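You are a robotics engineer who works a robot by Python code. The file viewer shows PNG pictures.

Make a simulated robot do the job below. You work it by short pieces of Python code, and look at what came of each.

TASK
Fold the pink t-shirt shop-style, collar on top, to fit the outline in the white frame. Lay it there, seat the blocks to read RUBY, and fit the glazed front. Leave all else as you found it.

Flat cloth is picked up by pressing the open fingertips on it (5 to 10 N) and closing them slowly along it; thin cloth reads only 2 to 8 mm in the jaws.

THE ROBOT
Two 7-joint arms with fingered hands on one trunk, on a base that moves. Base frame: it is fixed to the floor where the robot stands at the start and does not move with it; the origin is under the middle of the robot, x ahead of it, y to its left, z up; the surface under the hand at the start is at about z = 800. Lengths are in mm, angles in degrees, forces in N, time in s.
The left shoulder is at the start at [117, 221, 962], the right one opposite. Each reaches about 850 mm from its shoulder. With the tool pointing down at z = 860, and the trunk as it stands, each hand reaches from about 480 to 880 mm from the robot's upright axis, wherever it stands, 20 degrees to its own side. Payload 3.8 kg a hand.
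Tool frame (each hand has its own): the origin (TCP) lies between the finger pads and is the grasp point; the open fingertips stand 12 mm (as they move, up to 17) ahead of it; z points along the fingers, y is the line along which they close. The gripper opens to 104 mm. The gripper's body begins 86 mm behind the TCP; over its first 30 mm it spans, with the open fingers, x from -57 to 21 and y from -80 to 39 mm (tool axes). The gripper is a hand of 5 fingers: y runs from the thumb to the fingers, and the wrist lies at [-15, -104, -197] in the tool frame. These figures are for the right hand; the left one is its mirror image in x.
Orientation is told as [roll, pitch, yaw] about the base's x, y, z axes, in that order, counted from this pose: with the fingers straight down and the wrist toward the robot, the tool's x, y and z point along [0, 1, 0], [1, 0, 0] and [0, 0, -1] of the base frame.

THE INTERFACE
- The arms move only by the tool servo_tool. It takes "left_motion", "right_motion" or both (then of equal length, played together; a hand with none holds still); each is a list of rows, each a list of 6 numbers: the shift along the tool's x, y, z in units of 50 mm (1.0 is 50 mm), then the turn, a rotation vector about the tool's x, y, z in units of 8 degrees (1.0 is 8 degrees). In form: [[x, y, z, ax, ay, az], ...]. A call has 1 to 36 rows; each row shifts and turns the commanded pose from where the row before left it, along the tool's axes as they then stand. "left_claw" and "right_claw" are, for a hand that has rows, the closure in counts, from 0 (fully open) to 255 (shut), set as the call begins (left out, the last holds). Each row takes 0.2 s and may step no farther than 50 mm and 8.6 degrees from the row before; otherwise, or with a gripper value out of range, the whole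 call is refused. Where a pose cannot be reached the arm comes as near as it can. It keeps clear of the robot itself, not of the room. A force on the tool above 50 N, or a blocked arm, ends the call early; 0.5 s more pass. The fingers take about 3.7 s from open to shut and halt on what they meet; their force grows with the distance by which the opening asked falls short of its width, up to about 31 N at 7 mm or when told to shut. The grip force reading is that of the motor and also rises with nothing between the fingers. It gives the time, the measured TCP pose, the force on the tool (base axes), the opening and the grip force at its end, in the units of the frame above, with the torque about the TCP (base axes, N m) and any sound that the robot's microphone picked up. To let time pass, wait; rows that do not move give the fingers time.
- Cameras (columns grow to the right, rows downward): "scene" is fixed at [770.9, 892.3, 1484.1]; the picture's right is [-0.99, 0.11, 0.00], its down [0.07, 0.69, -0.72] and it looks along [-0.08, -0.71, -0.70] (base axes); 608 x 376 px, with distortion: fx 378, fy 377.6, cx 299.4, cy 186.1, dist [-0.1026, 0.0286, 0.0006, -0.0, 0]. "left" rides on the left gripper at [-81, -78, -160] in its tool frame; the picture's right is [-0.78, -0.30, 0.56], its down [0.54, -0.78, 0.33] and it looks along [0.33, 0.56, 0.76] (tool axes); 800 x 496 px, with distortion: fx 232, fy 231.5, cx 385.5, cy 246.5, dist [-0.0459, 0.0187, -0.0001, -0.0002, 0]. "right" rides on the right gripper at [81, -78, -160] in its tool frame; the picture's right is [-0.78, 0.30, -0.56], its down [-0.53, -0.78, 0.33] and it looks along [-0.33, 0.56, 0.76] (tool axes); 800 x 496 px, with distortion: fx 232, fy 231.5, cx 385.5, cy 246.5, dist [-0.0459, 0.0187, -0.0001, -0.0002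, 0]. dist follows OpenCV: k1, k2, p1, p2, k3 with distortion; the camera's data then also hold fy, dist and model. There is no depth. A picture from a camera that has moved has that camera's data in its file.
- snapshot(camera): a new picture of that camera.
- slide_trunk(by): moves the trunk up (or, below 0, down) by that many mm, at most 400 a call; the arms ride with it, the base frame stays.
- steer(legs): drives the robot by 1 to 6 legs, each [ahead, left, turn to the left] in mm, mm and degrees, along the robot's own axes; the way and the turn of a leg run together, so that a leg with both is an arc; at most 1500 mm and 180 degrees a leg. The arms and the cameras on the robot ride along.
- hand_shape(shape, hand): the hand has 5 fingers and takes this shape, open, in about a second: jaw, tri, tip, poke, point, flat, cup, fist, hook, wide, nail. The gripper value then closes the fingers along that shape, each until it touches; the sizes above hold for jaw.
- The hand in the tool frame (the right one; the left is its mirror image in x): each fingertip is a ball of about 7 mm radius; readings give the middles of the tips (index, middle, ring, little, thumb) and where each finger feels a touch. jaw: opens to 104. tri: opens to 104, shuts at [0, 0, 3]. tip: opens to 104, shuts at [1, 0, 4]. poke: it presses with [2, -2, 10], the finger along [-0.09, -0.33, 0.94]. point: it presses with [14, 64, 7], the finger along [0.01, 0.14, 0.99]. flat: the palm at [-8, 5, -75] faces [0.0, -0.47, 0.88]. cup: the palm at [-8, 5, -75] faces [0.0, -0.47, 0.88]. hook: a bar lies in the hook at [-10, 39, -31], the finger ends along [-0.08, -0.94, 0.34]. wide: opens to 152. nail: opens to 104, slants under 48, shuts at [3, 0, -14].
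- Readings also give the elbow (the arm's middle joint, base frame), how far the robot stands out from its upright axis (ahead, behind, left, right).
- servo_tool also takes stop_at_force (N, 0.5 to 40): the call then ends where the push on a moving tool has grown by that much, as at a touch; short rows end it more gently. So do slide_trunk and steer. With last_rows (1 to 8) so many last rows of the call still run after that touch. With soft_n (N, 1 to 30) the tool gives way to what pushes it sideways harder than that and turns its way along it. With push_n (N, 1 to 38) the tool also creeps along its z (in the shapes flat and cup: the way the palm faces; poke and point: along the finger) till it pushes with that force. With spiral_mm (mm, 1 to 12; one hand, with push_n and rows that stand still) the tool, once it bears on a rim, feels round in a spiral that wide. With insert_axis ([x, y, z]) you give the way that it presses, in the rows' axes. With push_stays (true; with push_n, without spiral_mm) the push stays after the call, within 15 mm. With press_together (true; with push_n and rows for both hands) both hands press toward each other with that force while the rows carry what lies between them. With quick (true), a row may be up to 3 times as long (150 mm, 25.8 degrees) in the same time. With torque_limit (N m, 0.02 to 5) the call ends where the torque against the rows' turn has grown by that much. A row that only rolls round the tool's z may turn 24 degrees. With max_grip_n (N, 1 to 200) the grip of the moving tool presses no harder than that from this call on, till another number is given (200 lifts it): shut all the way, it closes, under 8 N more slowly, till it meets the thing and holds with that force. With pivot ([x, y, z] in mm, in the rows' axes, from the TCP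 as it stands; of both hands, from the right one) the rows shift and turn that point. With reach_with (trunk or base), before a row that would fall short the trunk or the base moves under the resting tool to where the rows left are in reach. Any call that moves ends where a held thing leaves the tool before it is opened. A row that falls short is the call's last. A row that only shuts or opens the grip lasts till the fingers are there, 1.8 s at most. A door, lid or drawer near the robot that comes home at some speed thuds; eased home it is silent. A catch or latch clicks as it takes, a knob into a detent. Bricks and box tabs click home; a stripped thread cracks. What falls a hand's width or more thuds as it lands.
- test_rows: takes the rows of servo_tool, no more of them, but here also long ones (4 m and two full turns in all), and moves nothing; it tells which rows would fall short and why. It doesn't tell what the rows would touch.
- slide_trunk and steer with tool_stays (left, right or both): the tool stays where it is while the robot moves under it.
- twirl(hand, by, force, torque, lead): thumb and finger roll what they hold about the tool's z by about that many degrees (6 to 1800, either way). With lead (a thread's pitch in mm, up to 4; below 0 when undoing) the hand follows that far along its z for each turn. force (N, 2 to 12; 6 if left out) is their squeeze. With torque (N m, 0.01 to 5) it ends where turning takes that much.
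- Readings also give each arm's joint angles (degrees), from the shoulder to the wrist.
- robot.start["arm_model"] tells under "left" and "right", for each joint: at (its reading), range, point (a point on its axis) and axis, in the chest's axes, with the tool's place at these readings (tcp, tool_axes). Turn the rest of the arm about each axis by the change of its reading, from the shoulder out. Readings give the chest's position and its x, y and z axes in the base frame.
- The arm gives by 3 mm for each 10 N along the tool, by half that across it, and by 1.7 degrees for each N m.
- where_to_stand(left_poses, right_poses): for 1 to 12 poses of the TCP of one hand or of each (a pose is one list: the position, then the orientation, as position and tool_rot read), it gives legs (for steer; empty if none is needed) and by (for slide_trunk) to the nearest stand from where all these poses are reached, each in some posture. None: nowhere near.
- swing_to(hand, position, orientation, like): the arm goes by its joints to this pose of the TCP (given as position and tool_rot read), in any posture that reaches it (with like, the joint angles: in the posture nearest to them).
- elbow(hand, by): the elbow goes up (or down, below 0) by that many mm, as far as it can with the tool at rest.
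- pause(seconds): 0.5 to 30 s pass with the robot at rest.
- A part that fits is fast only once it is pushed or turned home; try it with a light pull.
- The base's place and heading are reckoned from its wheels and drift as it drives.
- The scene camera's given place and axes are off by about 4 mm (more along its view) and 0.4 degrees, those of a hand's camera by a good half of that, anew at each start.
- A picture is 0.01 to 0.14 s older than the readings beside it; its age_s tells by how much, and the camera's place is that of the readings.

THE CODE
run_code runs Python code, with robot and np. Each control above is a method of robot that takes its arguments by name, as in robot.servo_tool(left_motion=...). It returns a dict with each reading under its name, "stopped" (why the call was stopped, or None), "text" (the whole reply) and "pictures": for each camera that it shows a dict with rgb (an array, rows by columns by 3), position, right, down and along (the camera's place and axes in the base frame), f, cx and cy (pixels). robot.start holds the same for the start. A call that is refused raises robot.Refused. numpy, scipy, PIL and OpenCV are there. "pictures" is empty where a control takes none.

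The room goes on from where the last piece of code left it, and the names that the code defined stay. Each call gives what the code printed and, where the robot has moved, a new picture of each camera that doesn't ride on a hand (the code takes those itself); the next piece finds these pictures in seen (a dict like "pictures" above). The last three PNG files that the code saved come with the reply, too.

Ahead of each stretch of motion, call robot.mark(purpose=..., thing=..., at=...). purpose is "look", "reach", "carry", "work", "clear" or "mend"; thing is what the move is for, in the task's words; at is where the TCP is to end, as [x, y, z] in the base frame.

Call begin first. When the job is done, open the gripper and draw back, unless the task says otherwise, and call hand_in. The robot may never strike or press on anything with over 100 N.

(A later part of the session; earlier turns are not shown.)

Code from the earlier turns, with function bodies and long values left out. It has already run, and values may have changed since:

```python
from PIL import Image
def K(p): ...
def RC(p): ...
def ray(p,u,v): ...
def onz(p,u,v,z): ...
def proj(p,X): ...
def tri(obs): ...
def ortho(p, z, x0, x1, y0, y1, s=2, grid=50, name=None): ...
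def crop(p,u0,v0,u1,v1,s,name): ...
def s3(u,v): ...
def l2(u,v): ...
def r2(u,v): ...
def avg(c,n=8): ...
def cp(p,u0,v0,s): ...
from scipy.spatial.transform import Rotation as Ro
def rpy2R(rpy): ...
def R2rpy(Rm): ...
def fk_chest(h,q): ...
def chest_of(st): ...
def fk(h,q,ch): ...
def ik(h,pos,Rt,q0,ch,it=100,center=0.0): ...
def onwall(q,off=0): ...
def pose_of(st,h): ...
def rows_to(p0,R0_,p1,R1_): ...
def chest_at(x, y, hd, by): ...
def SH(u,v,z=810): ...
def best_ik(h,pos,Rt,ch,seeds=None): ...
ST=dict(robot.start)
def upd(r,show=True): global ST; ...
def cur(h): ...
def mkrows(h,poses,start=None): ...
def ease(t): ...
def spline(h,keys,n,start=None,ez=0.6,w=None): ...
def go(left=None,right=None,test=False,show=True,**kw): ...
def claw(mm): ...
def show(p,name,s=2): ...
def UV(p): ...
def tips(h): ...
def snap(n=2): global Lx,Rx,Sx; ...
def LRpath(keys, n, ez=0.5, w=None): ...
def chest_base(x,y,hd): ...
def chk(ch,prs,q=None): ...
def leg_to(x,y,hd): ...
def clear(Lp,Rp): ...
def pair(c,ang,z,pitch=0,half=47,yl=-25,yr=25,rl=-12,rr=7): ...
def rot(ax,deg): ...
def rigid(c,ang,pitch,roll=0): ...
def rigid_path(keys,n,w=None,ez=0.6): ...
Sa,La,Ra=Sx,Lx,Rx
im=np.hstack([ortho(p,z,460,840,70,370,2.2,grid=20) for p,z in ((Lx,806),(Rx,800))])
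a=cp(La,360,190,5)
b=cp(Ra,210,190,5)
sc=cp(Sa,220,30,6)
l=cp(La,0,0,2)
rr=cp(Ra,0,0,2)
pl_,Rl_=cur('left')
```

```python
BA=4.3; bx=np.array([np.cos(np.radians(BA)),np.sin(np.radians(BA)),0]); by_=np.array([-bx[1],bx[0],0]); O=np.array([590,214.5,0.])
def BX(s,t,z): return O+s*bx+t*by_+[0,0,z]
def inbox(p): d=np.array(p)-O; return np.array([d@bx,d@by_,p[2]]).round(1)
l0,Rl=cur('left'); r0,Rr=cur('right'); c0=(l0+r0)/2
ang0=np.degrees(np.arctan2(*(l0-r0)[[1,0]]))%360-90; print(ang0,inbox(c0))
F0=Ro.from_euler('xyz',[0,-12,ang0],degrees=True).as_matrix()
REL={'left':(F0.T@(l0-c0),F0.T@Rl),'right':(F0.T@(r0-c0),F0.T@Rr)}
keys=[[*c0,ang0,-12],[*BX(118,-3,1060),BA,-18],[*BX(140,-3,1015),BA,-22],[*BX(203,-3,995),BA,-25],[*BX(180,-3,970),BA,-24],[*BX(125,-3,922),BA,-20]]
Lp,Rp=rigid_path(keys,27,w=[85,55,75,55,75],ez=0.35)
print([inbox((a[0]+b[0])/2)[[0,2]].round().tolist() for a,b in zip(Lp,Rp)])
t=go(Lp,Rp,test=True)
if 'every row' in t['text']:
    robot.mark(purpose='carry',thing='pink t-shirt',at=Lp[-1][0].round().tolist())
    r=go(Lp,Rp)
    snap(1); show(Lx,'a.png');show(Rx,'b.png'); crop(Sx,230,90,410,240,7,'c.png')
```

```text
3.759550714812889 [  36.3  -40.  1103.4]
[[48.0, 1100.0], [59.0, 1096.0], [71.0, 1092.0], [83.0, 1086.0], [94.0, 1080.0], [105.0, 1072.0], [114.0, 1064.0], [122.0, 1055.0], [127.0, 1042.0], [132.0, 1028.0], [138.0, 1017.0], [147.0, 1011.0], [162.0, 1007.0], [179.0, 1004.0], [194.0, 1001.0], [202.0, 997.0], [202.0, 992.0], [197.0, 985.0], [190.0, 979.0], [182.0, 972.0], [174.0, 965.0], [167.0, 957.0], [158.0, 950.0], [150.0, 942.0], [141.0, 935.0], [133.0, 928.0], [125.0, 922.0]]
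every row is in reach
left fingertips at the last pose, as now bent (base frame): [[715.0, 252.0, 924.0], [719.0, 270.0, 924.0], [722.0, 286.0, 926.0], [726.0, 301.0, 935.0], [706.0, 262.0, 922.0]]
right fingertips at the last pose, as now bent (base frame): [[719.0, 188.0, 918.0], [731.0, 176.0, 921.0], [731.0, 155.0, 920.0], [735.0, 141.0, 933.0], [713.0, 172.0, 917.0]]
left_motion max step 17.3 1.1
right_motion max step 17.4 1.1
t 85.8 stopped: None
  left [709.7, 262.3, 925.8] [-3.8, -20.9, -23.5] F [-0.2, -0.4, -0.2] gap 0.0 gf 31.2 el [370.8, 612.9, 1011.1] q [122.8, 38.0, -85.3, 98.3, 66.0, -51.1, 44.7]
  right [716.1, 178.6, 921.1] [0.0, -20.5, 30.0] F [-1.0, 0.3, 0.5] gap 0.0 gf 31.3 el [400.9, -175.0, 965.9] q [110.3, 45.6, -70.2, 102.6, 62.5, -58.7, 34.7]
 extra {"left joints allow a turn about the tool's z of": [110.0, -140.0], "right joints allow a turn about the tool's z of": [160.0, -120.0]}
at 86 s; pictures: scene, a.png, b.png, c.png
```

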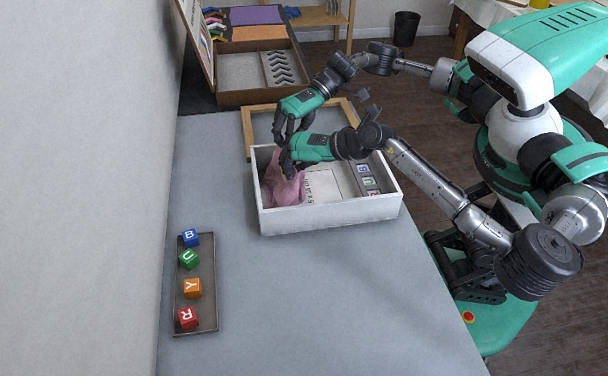

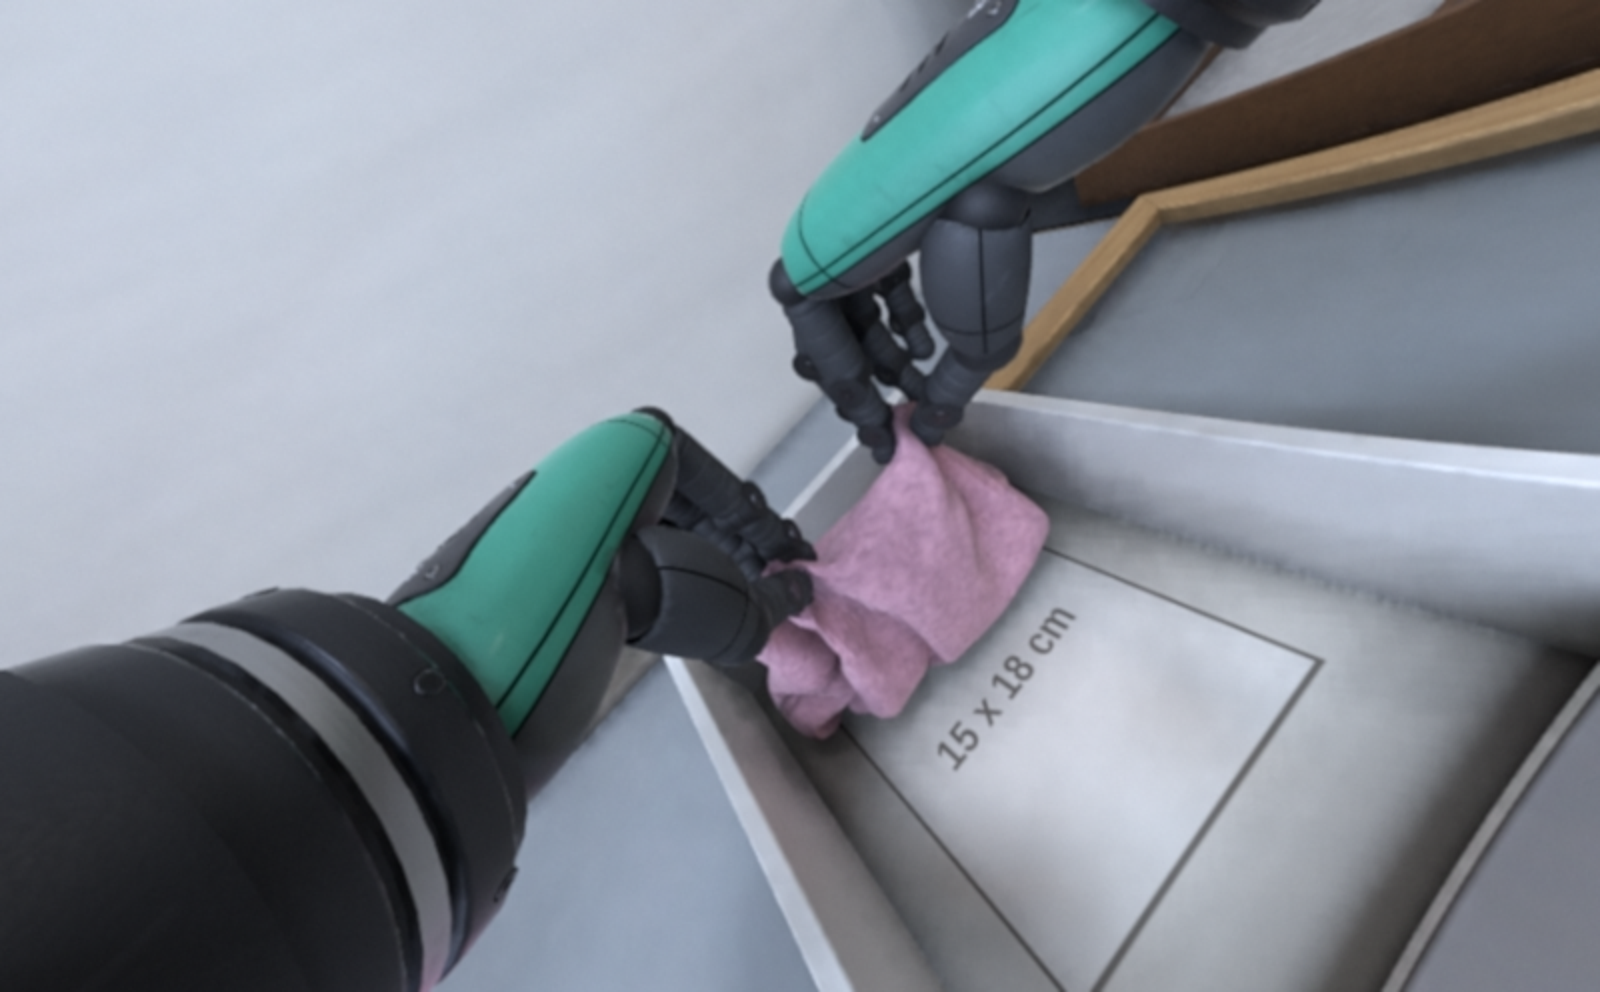

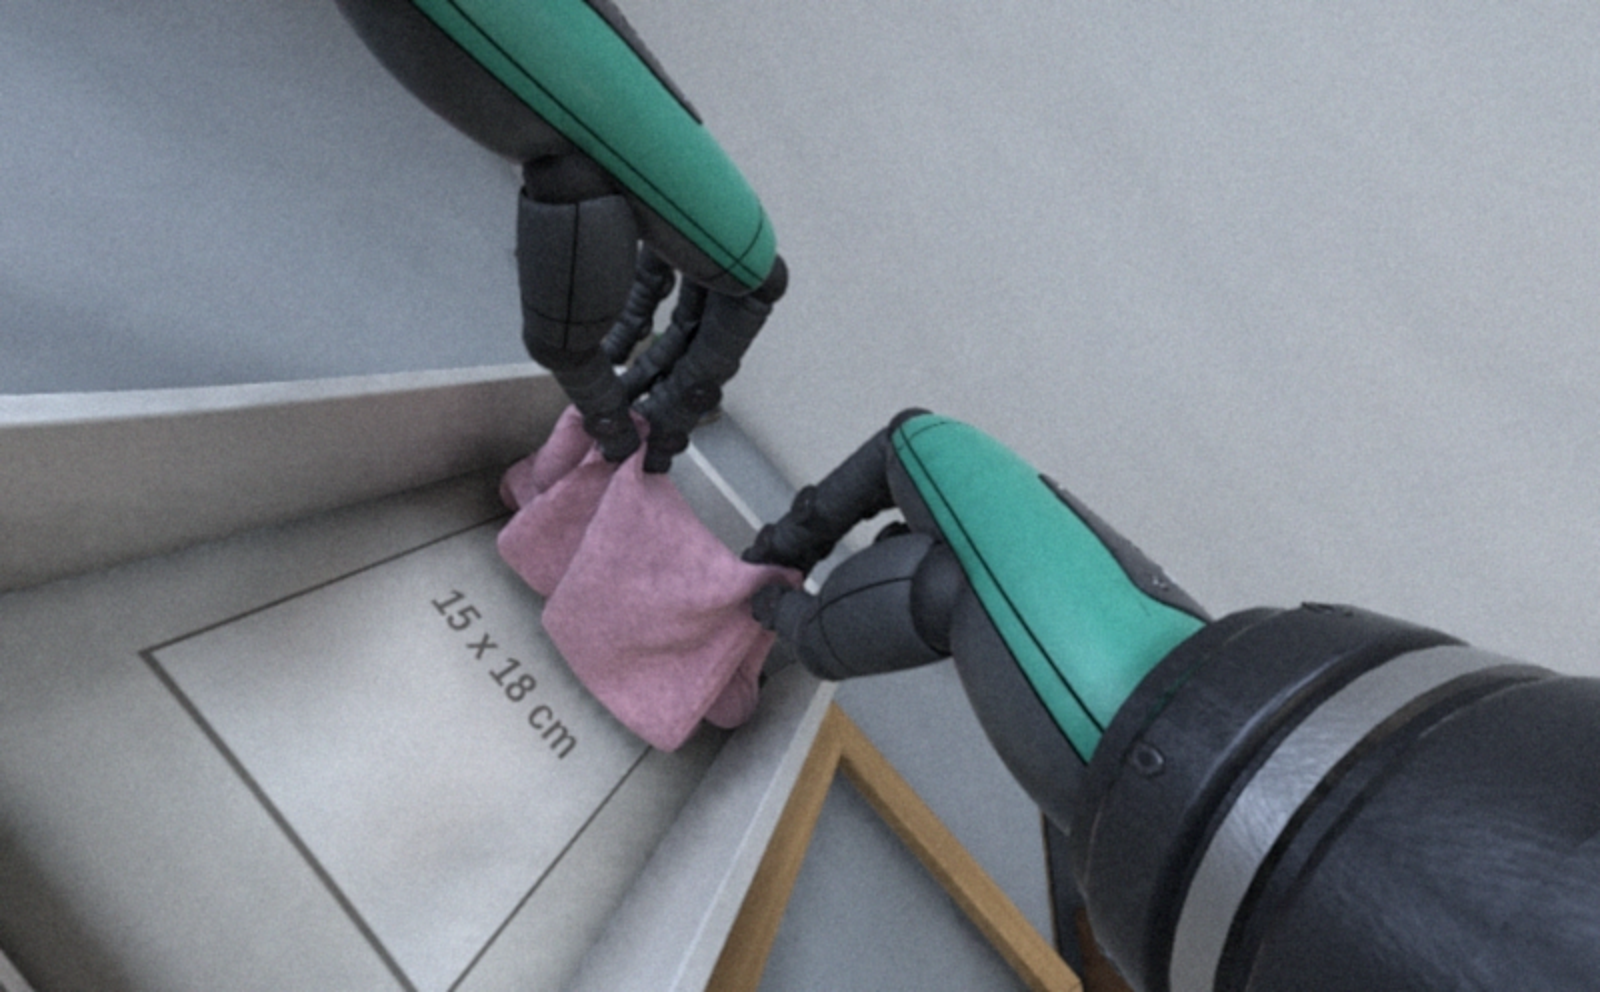

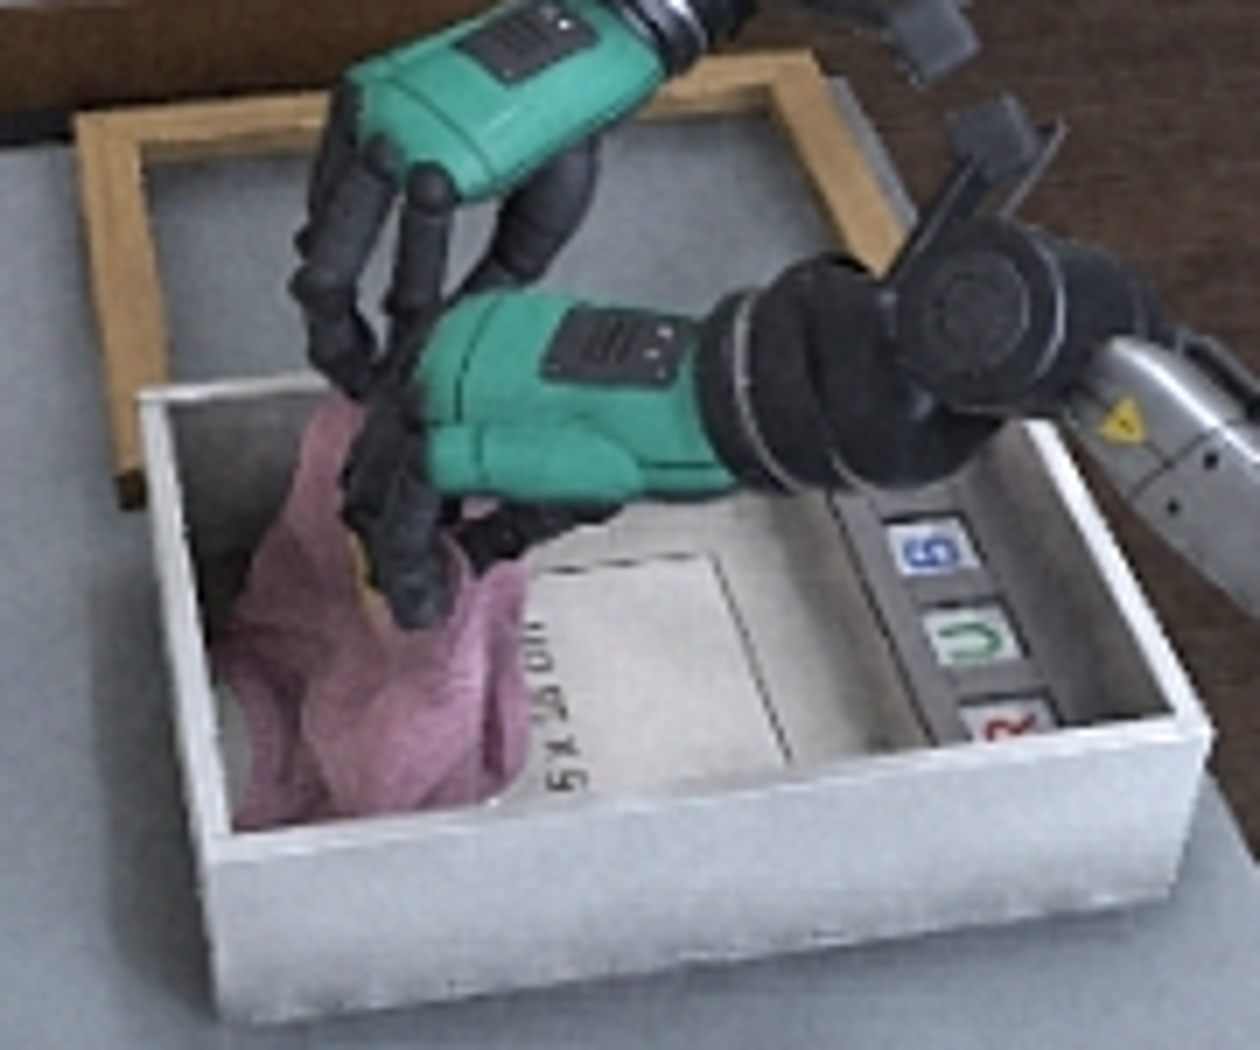

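```python
l0,Rl=cur('left'); r0,Rr=cur('right'); c0=(l0+r0)/2
keys=[[*c0,BA,-20],[*BX(62,-2,888),BA,-16],[*BX(22,-1,850),BA,-12],[*BX(12,0,832),BA,-10]]
Lp,Rp=rigid_path(keys,13,ez=0.5)
t=go(Lp,Rp,test=True)
q=chk(chest_of(ST),[(Lp[-1],Rp[-1])])
if 'every row' in t['text']:
    robot.mark(purpose='carry',thing='pink t-shirt',at=Lp[-1][0].round().tolist())
    r=go(Lp,Rp)
    snap(2); show(Lx,'a.png');show(Rx,'b.png'); crop(Sx,230,90,410,240,7,'c.png')
```

```text
every row is in reach
left fingertips at the last pose, as now bent (base frame): [[604.0, 246.0, 832.0], [608.0, 265.0, 830.0], [611.0, 281.0, 832.0], [616.0, 296.0, 840.0], [595.0, 257.0, 831.0]]
right fingertips at the last pose, as now bent (base frame): [[608.0, 183.0, 826.0], [621.0, 171.0, 827.0], [620.0, 150.0, 826.0], [626.0, 136.0, 838.0], [601.0, 167.0, 826.0]]
left_motion max step 14.0 1.0
right_motion max step 14.1 1.0
left [599. 257. 834.] [ -9. -12. -22.] err 0 [113.  47. -84. 121.  59. -58.  59.] el [345. 650. 967.]
right [605. 174. 830.] [  5. -11.  29.] err 0 [102.  56. -72. 125.  60. -63.  48.] el [ 363. -216.  938.]
   cam dist 68.0
t 89.3 stopped: None
  left [598.7, 257.0, 834.6] [-9.0, -12.3, -21.9] F [0.0, -0.3, 1.0] gap 0.0 gf 30.9 el [343.0, 649.9, 985.0] q [117.8, 47.6, -89.3, 121.0, 60.0, -55.1, 61.1]
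  right [605.2, 174.0, 830.1] [4.6, -11.4, 29.3] F [-0.3, 0.5, 1.8] gap 0.0 gf 31.1 el [361.9, -215.9, 941.0] q [102.6, 56.6, -72.9, 124.4, 60.4, -61.8, 47.6]
 extra {"left joints allow a turn about the tool's z of": [200.0, -130.0], "right joints allow a turn about the tool's z of": [130.0, -200.0]}
at 89 s; pictures: scene, a.png, b.png, c.png
```

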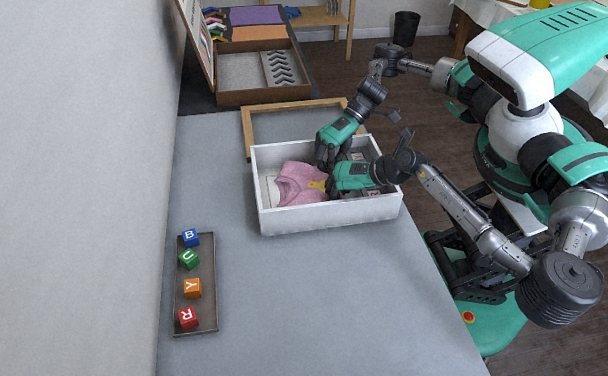

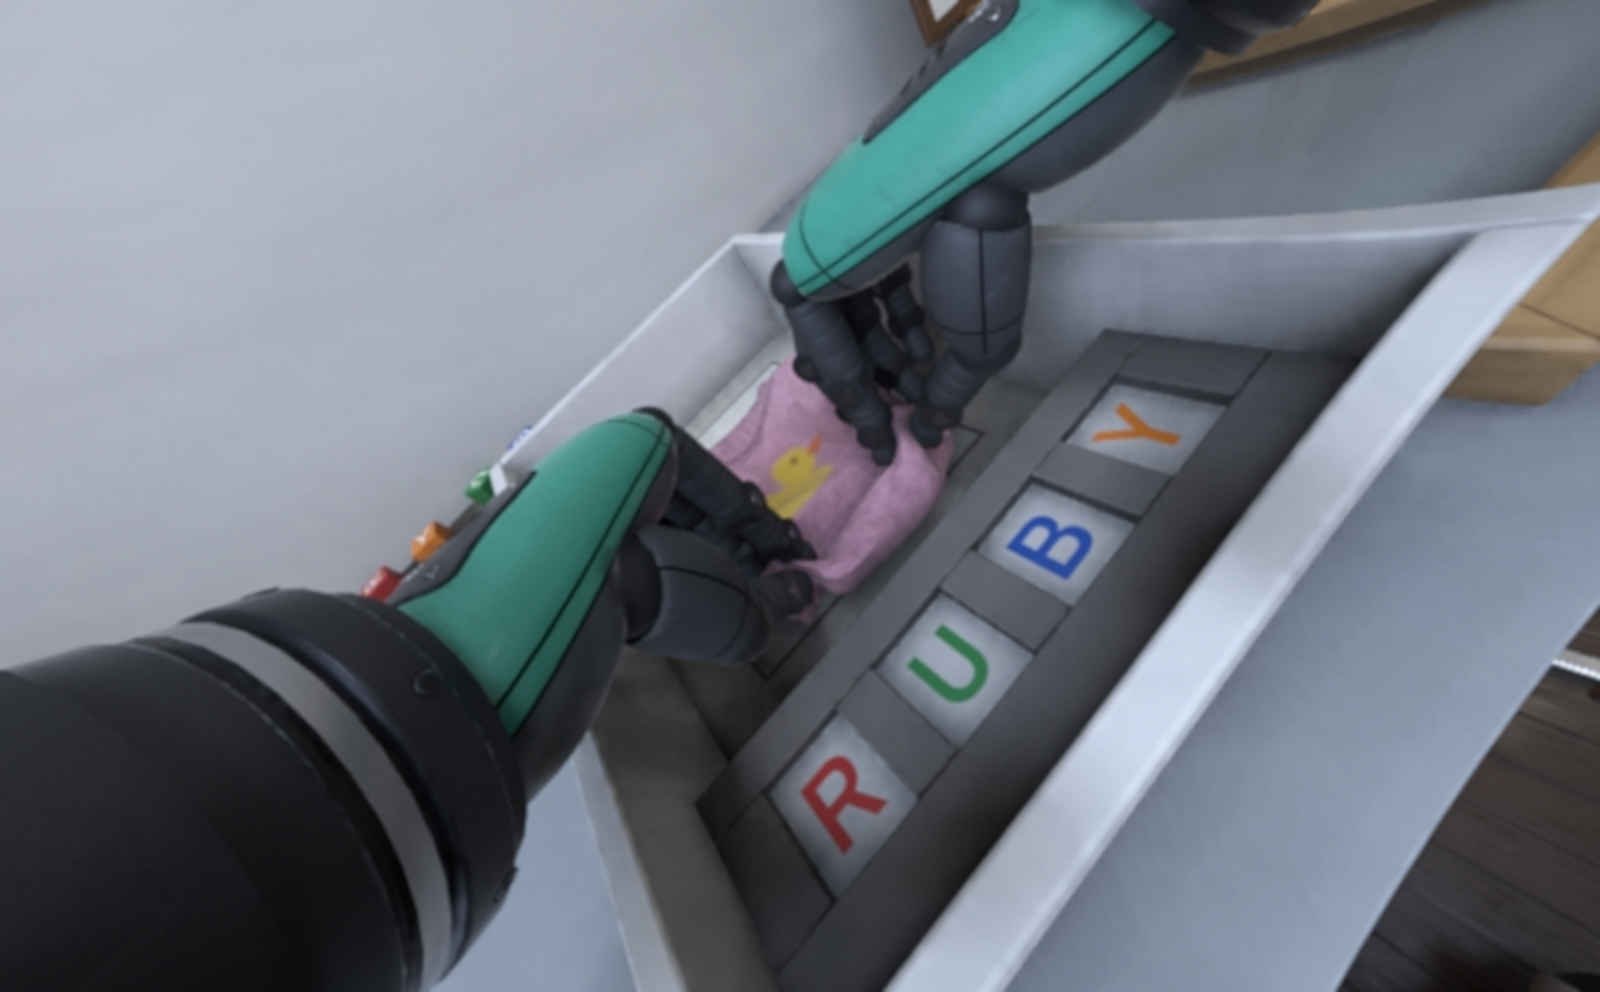

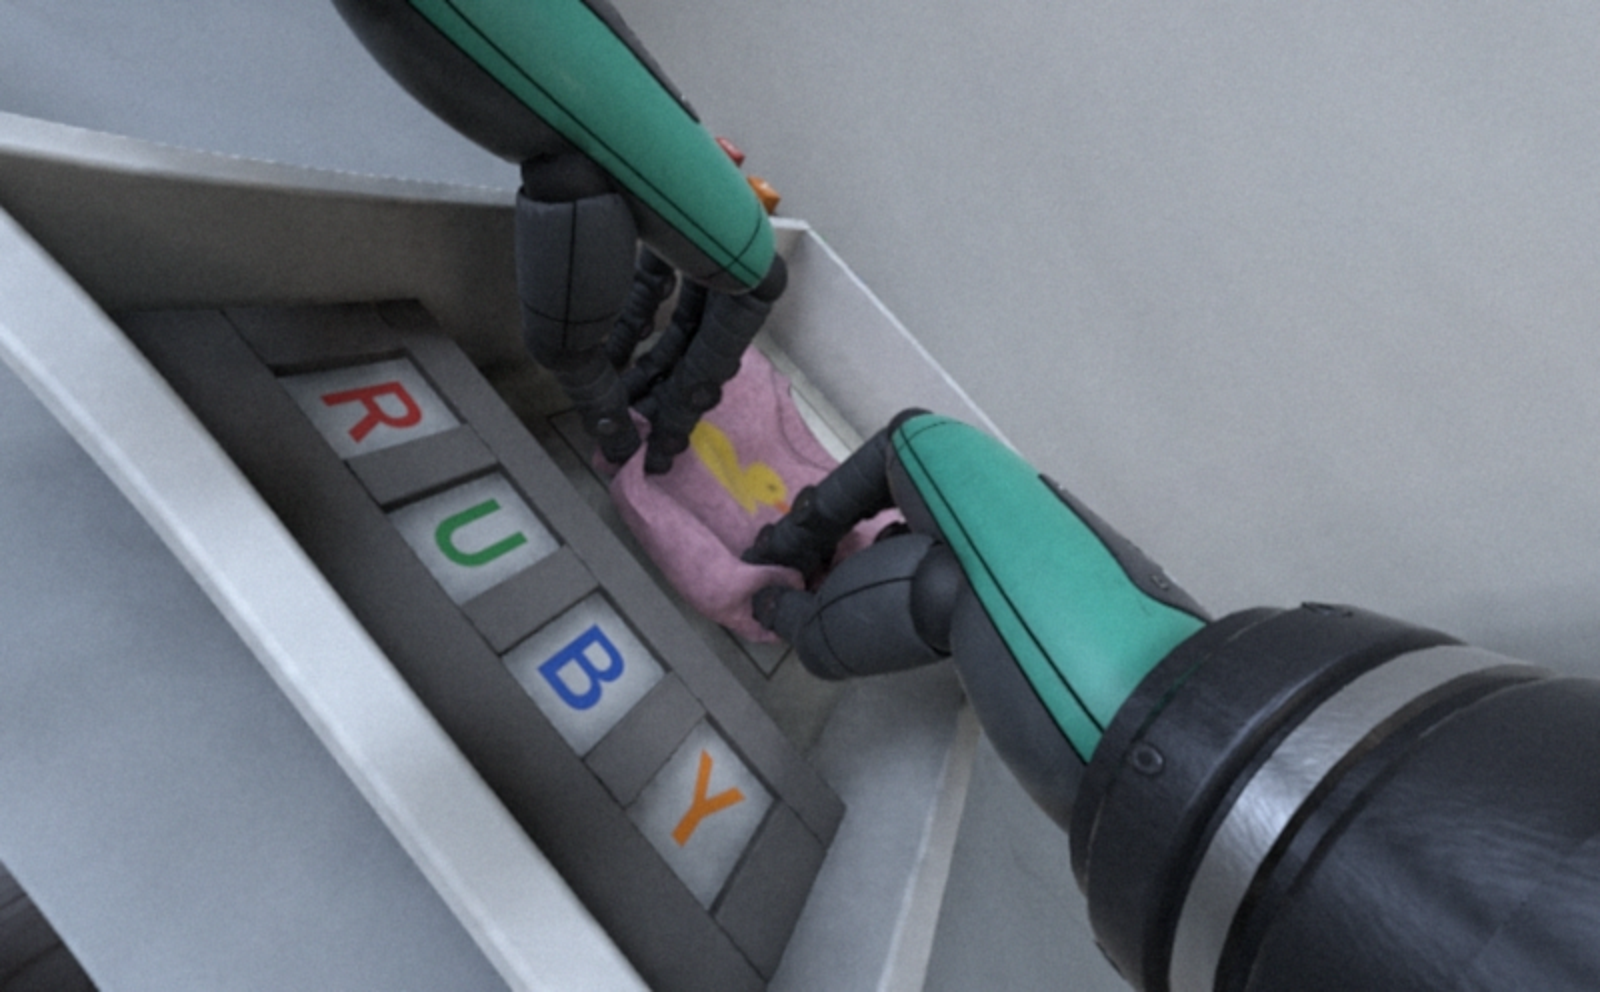

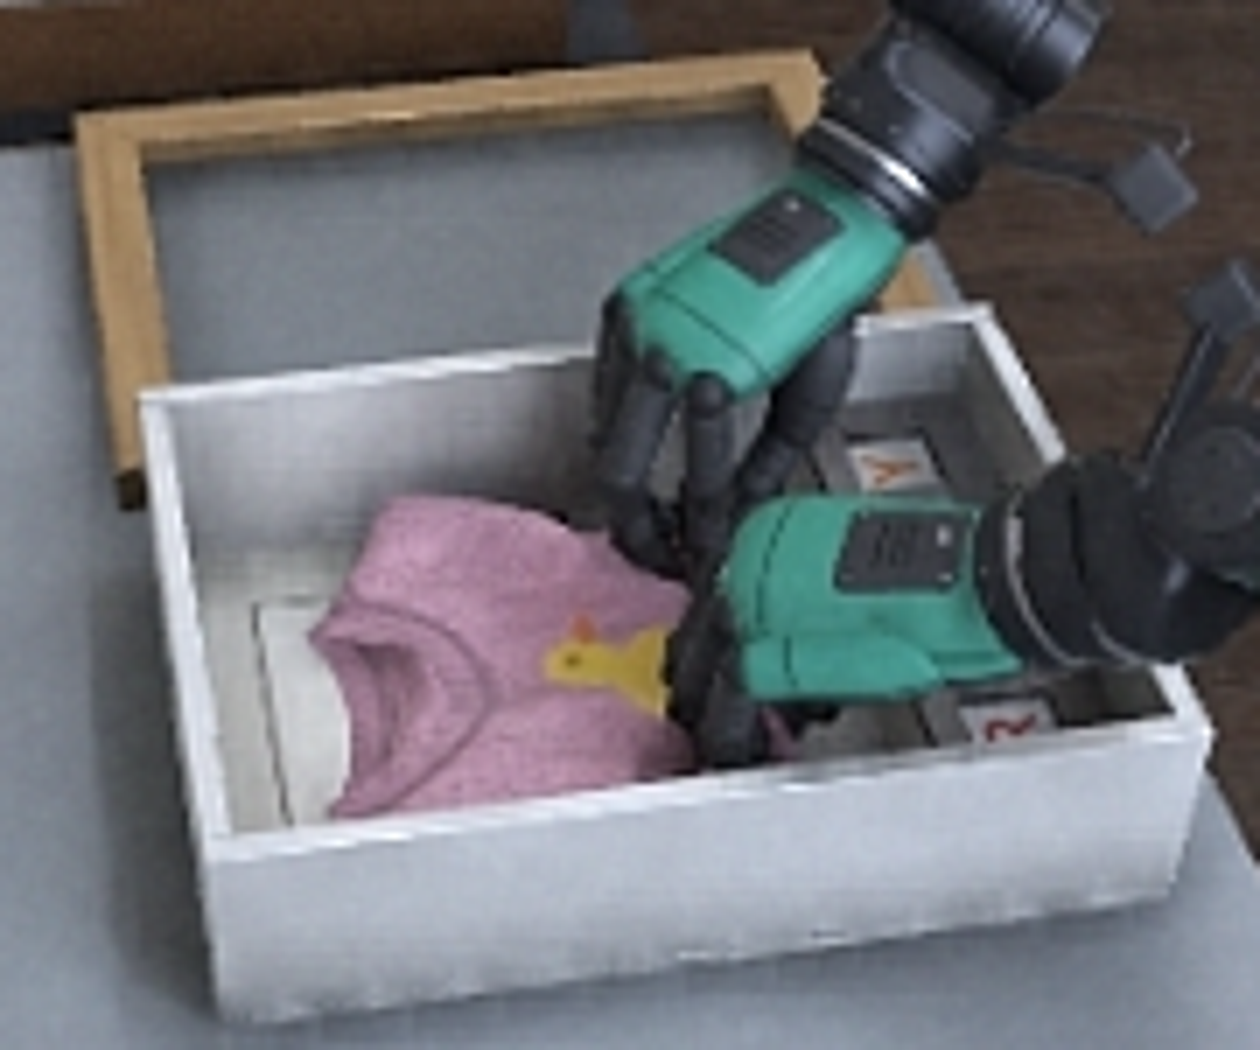

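```python
sc=cp(Sx,230,90,7); l=cp(Lx,0,0,2); rr=cp(Rx,0,0,2)
for nm,q in [('right shoulder',(400,497)),('right side',(500,503)),('right side2',(600,535)),('neck R',(308,637)),('neck L',(328,815)),('outline FR',(255,605))]:
    print(nm,[inbox(onz(*sc(*q),z)).tolist() for z in (803,815,830)])
print('eye',inbox(tri([sc(572,661),l(793,466),rr(771,487)])[0]),tri([sc(572,661),l(793,466),rr(771,487)])[1])
crop(Lx,320,160,520,360,6,'a.png'); crop(Rx,260,150,480,360,6,'b.png')
```

```text
right shoulder [[119.6, -134.8, 803.0], [121.6, -120.8, 815.0], [124.0, -103.2, 830.0]]
right side [[81.2, -124.0, 803.0], [83.8, -110.1, 815.0], [87.1, -92.8, 830.0]]
right side2 [[46.3, -97.9, 803.0], [49.5, -84.5, 815.0], [53.6, -67.8, 830.0]]
neck R [[166.4, -60.9, 803.0], [167.6, -48.1, 815.0], [169.0, -32.2, 830.0]]
neck L [[171.7, 30.9, 803.0], [172.8, 42.0, 815.0], [174.1, 55.9, 830.0]]
outline FR [[183.9, -82.2, 803.0], [184.8, -69.1, 815.0], [185.8, -52.7, 830.0]]
eye [ 74.1 -11.3 816.6] [3.7, 2.5, 2.7]
at 89 s; pictures: a.png, b.png
```

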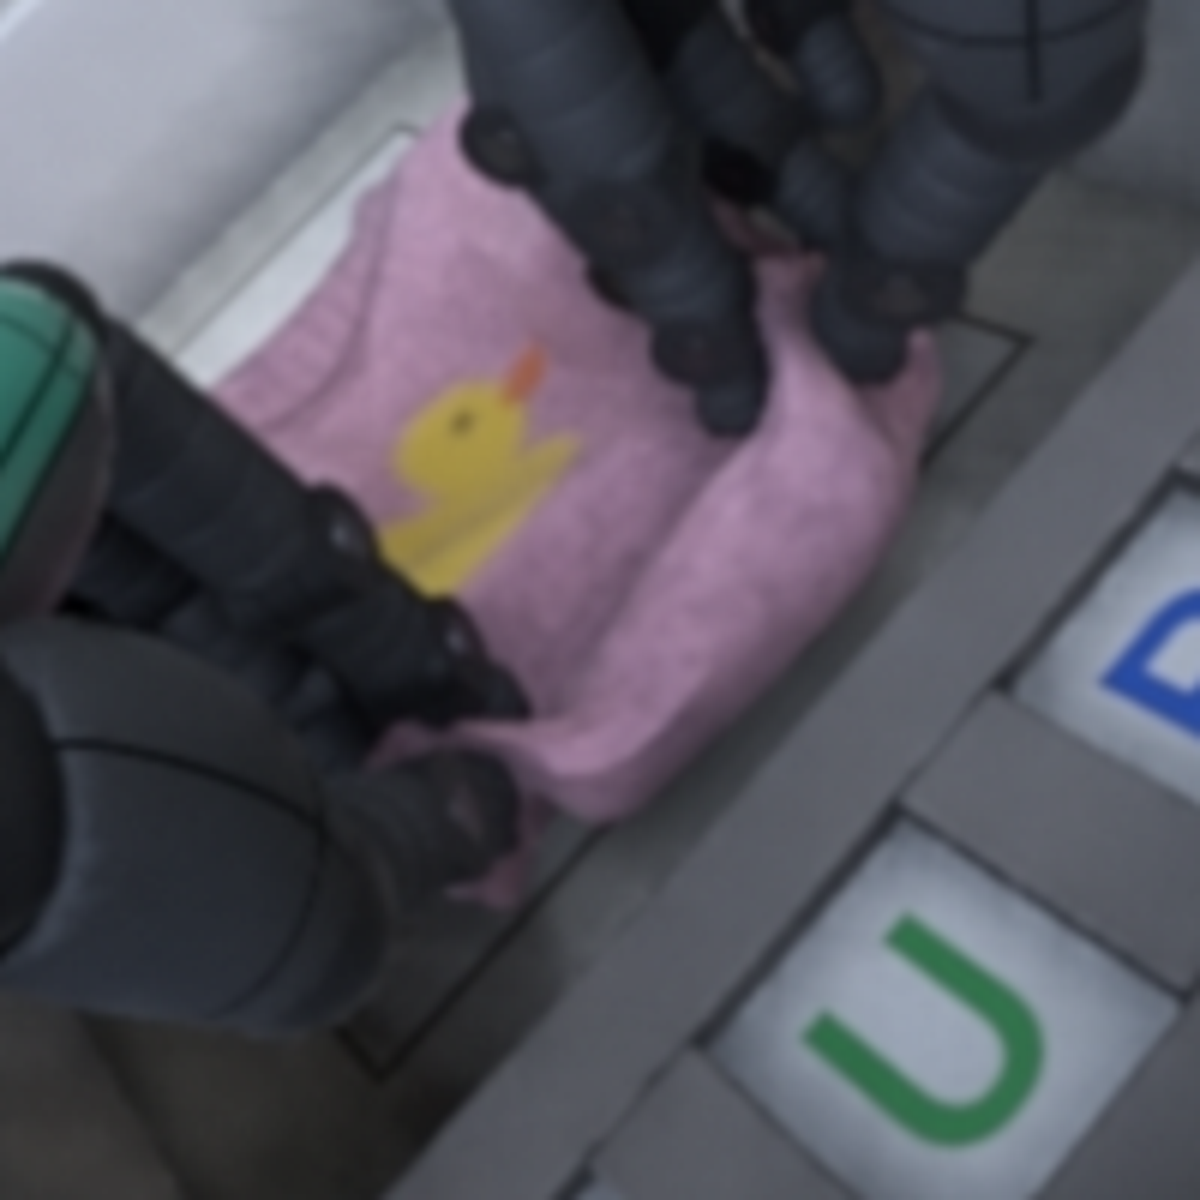

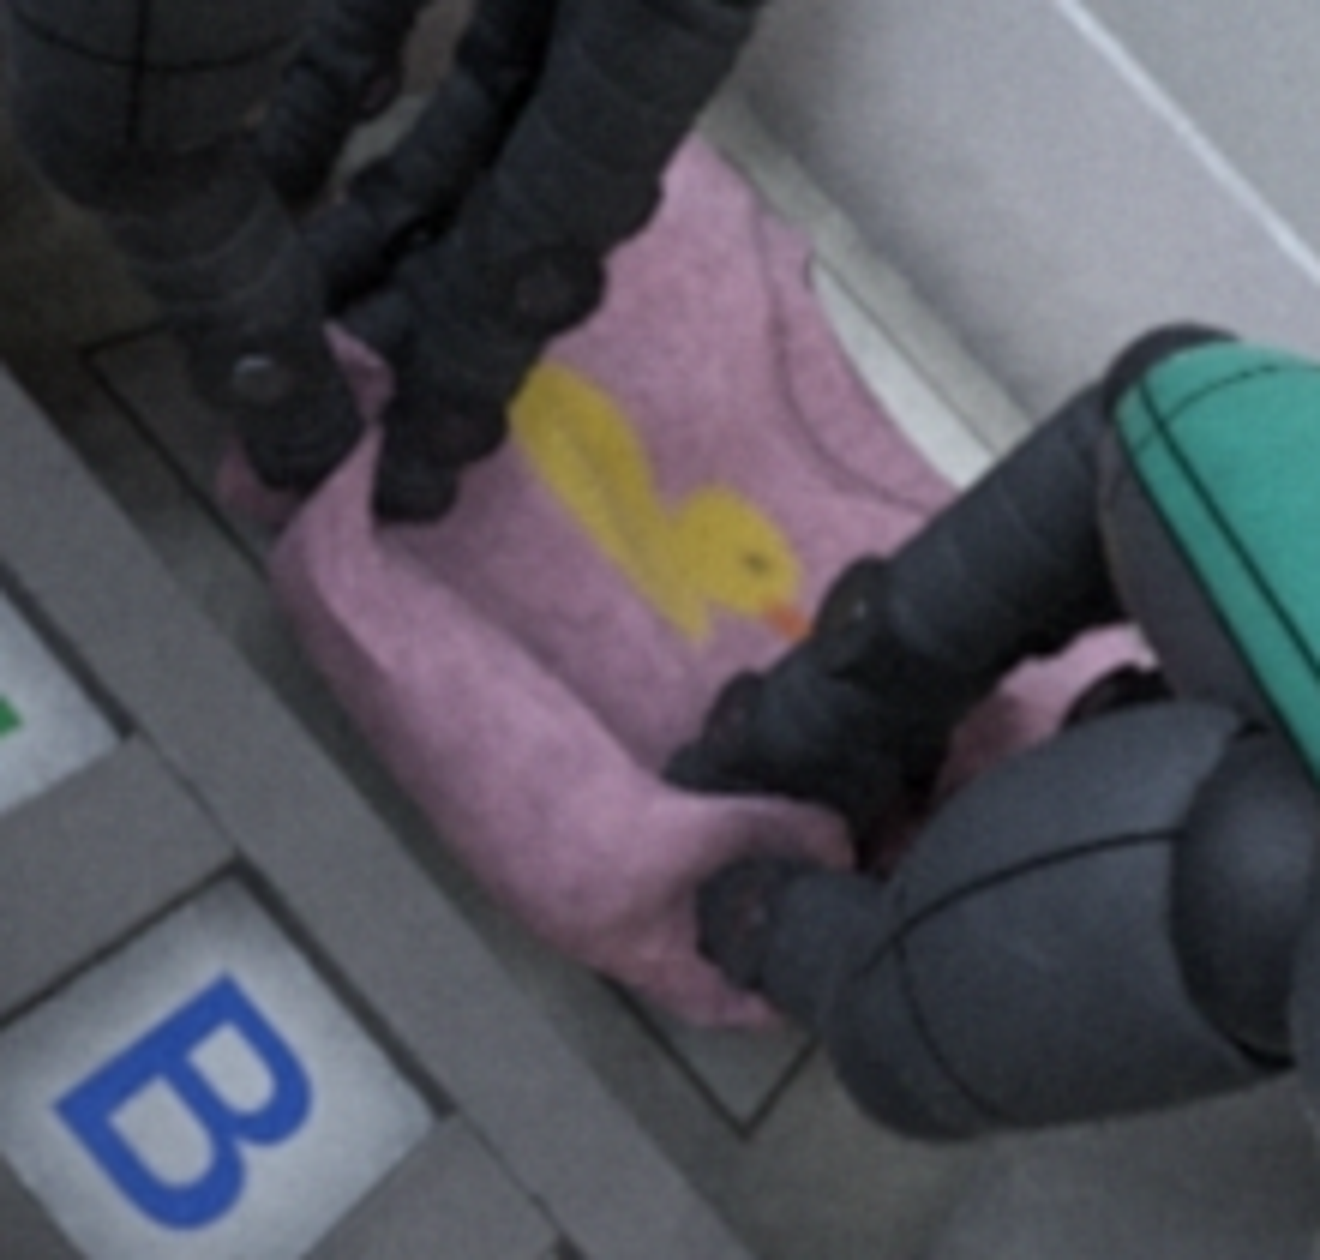

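```python
l0,Rl=cur('left'); r0,Rr=cur('right'); c0=(l0+r0)/2
Lp=[(l0+bx*d+[0,0,z],Rl) for d,z in[(0,1),(0,3),(1,7),(2,13)]]; Rp=[(r0+bx*d+[0,0,z],Rr) for d,z in[(0,1),(0,3),(1,7),(2,13)]]
tl,tr=pair(BX(135,0,0)[:2],BA,945,pitch=-8,half=62,yl=-22,yr=22,rl=-8,rr=8)
Lp+=spline('left',[(l0+bx*10+[0,0,55],Rl),tl],10,start=Lp[-1]); Rp+=spline('right',[(r0+bx*10+[0,0,55],Rr),tr],10,start=Rp[-1])
print(clear(Lp,Rp))
t=go(Lp,Rp,test=True)
if 'every row' in t['text']:
    robot.mark(purpose='clear',thing='pink t-shirt',at=Lp[-1][0].round().tolist())
    r=go(Lp,Rp,left_claw=claw(36),right_claw=claw(36))
    snap(3); show(Lx,'a.png');show(Rx,'b.png'); crop(Sx,230,90,410,240,7,'c.png')
```

```text
[47, 47, 47, 47, 46, 46, 47, 49, 53, 60, 68, 72, 76, 79]
every row is in reach
left fingertips at the last pose, as now bent (base frame): [[725.0, 276.0, 945.0], [728.0, 295.0, 944.0], [730.0, 311.0, 948.0], [734.0, 326.0, 956.0], [716.0, 286.0, 945.0]]
right fingertips at the last pose, as now bent (base frame): [[732.0, 171.0, 938.0], [745.0, 158.0, 938.0], [743.0, 137.0, 938.0], [749.0, 123.0, 950.0], [725.0, 155.0, 938.0]]
left_motion max step 23.0 1.1
right_motion max step 22.9 0.7
t 92.5 stopped: None
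  left [720.8, 286.0, 948.0] [-5.1, -9.8, -18.2] F [-0.2, 0.1, -0.5] gap 35.6 gf 0.0 el [382.8, 588.0, 1030.9] q [126.4, 32.2, -83.1, 85.2, 78.6, -63.7, 37.1]
  right [729.9, 161.8, 942.0] [5.1, -8.8, 26.3] F [-0.8, 0.5, 0.7] gap 36.3 gf 0.1 el [418.0, -147.1, 988.0] q [115.5, 39.1, -68.8, 87.2, 76.0, -69.9, 27.0]
 extra {"left joints allow a turn about the tool's z of": [80.0, -110.0], "right joints allow a turn about the tool's z of": [120.0, -80.0]}
at 92 s; pictures: scene, a.png, b.png, c.png
```

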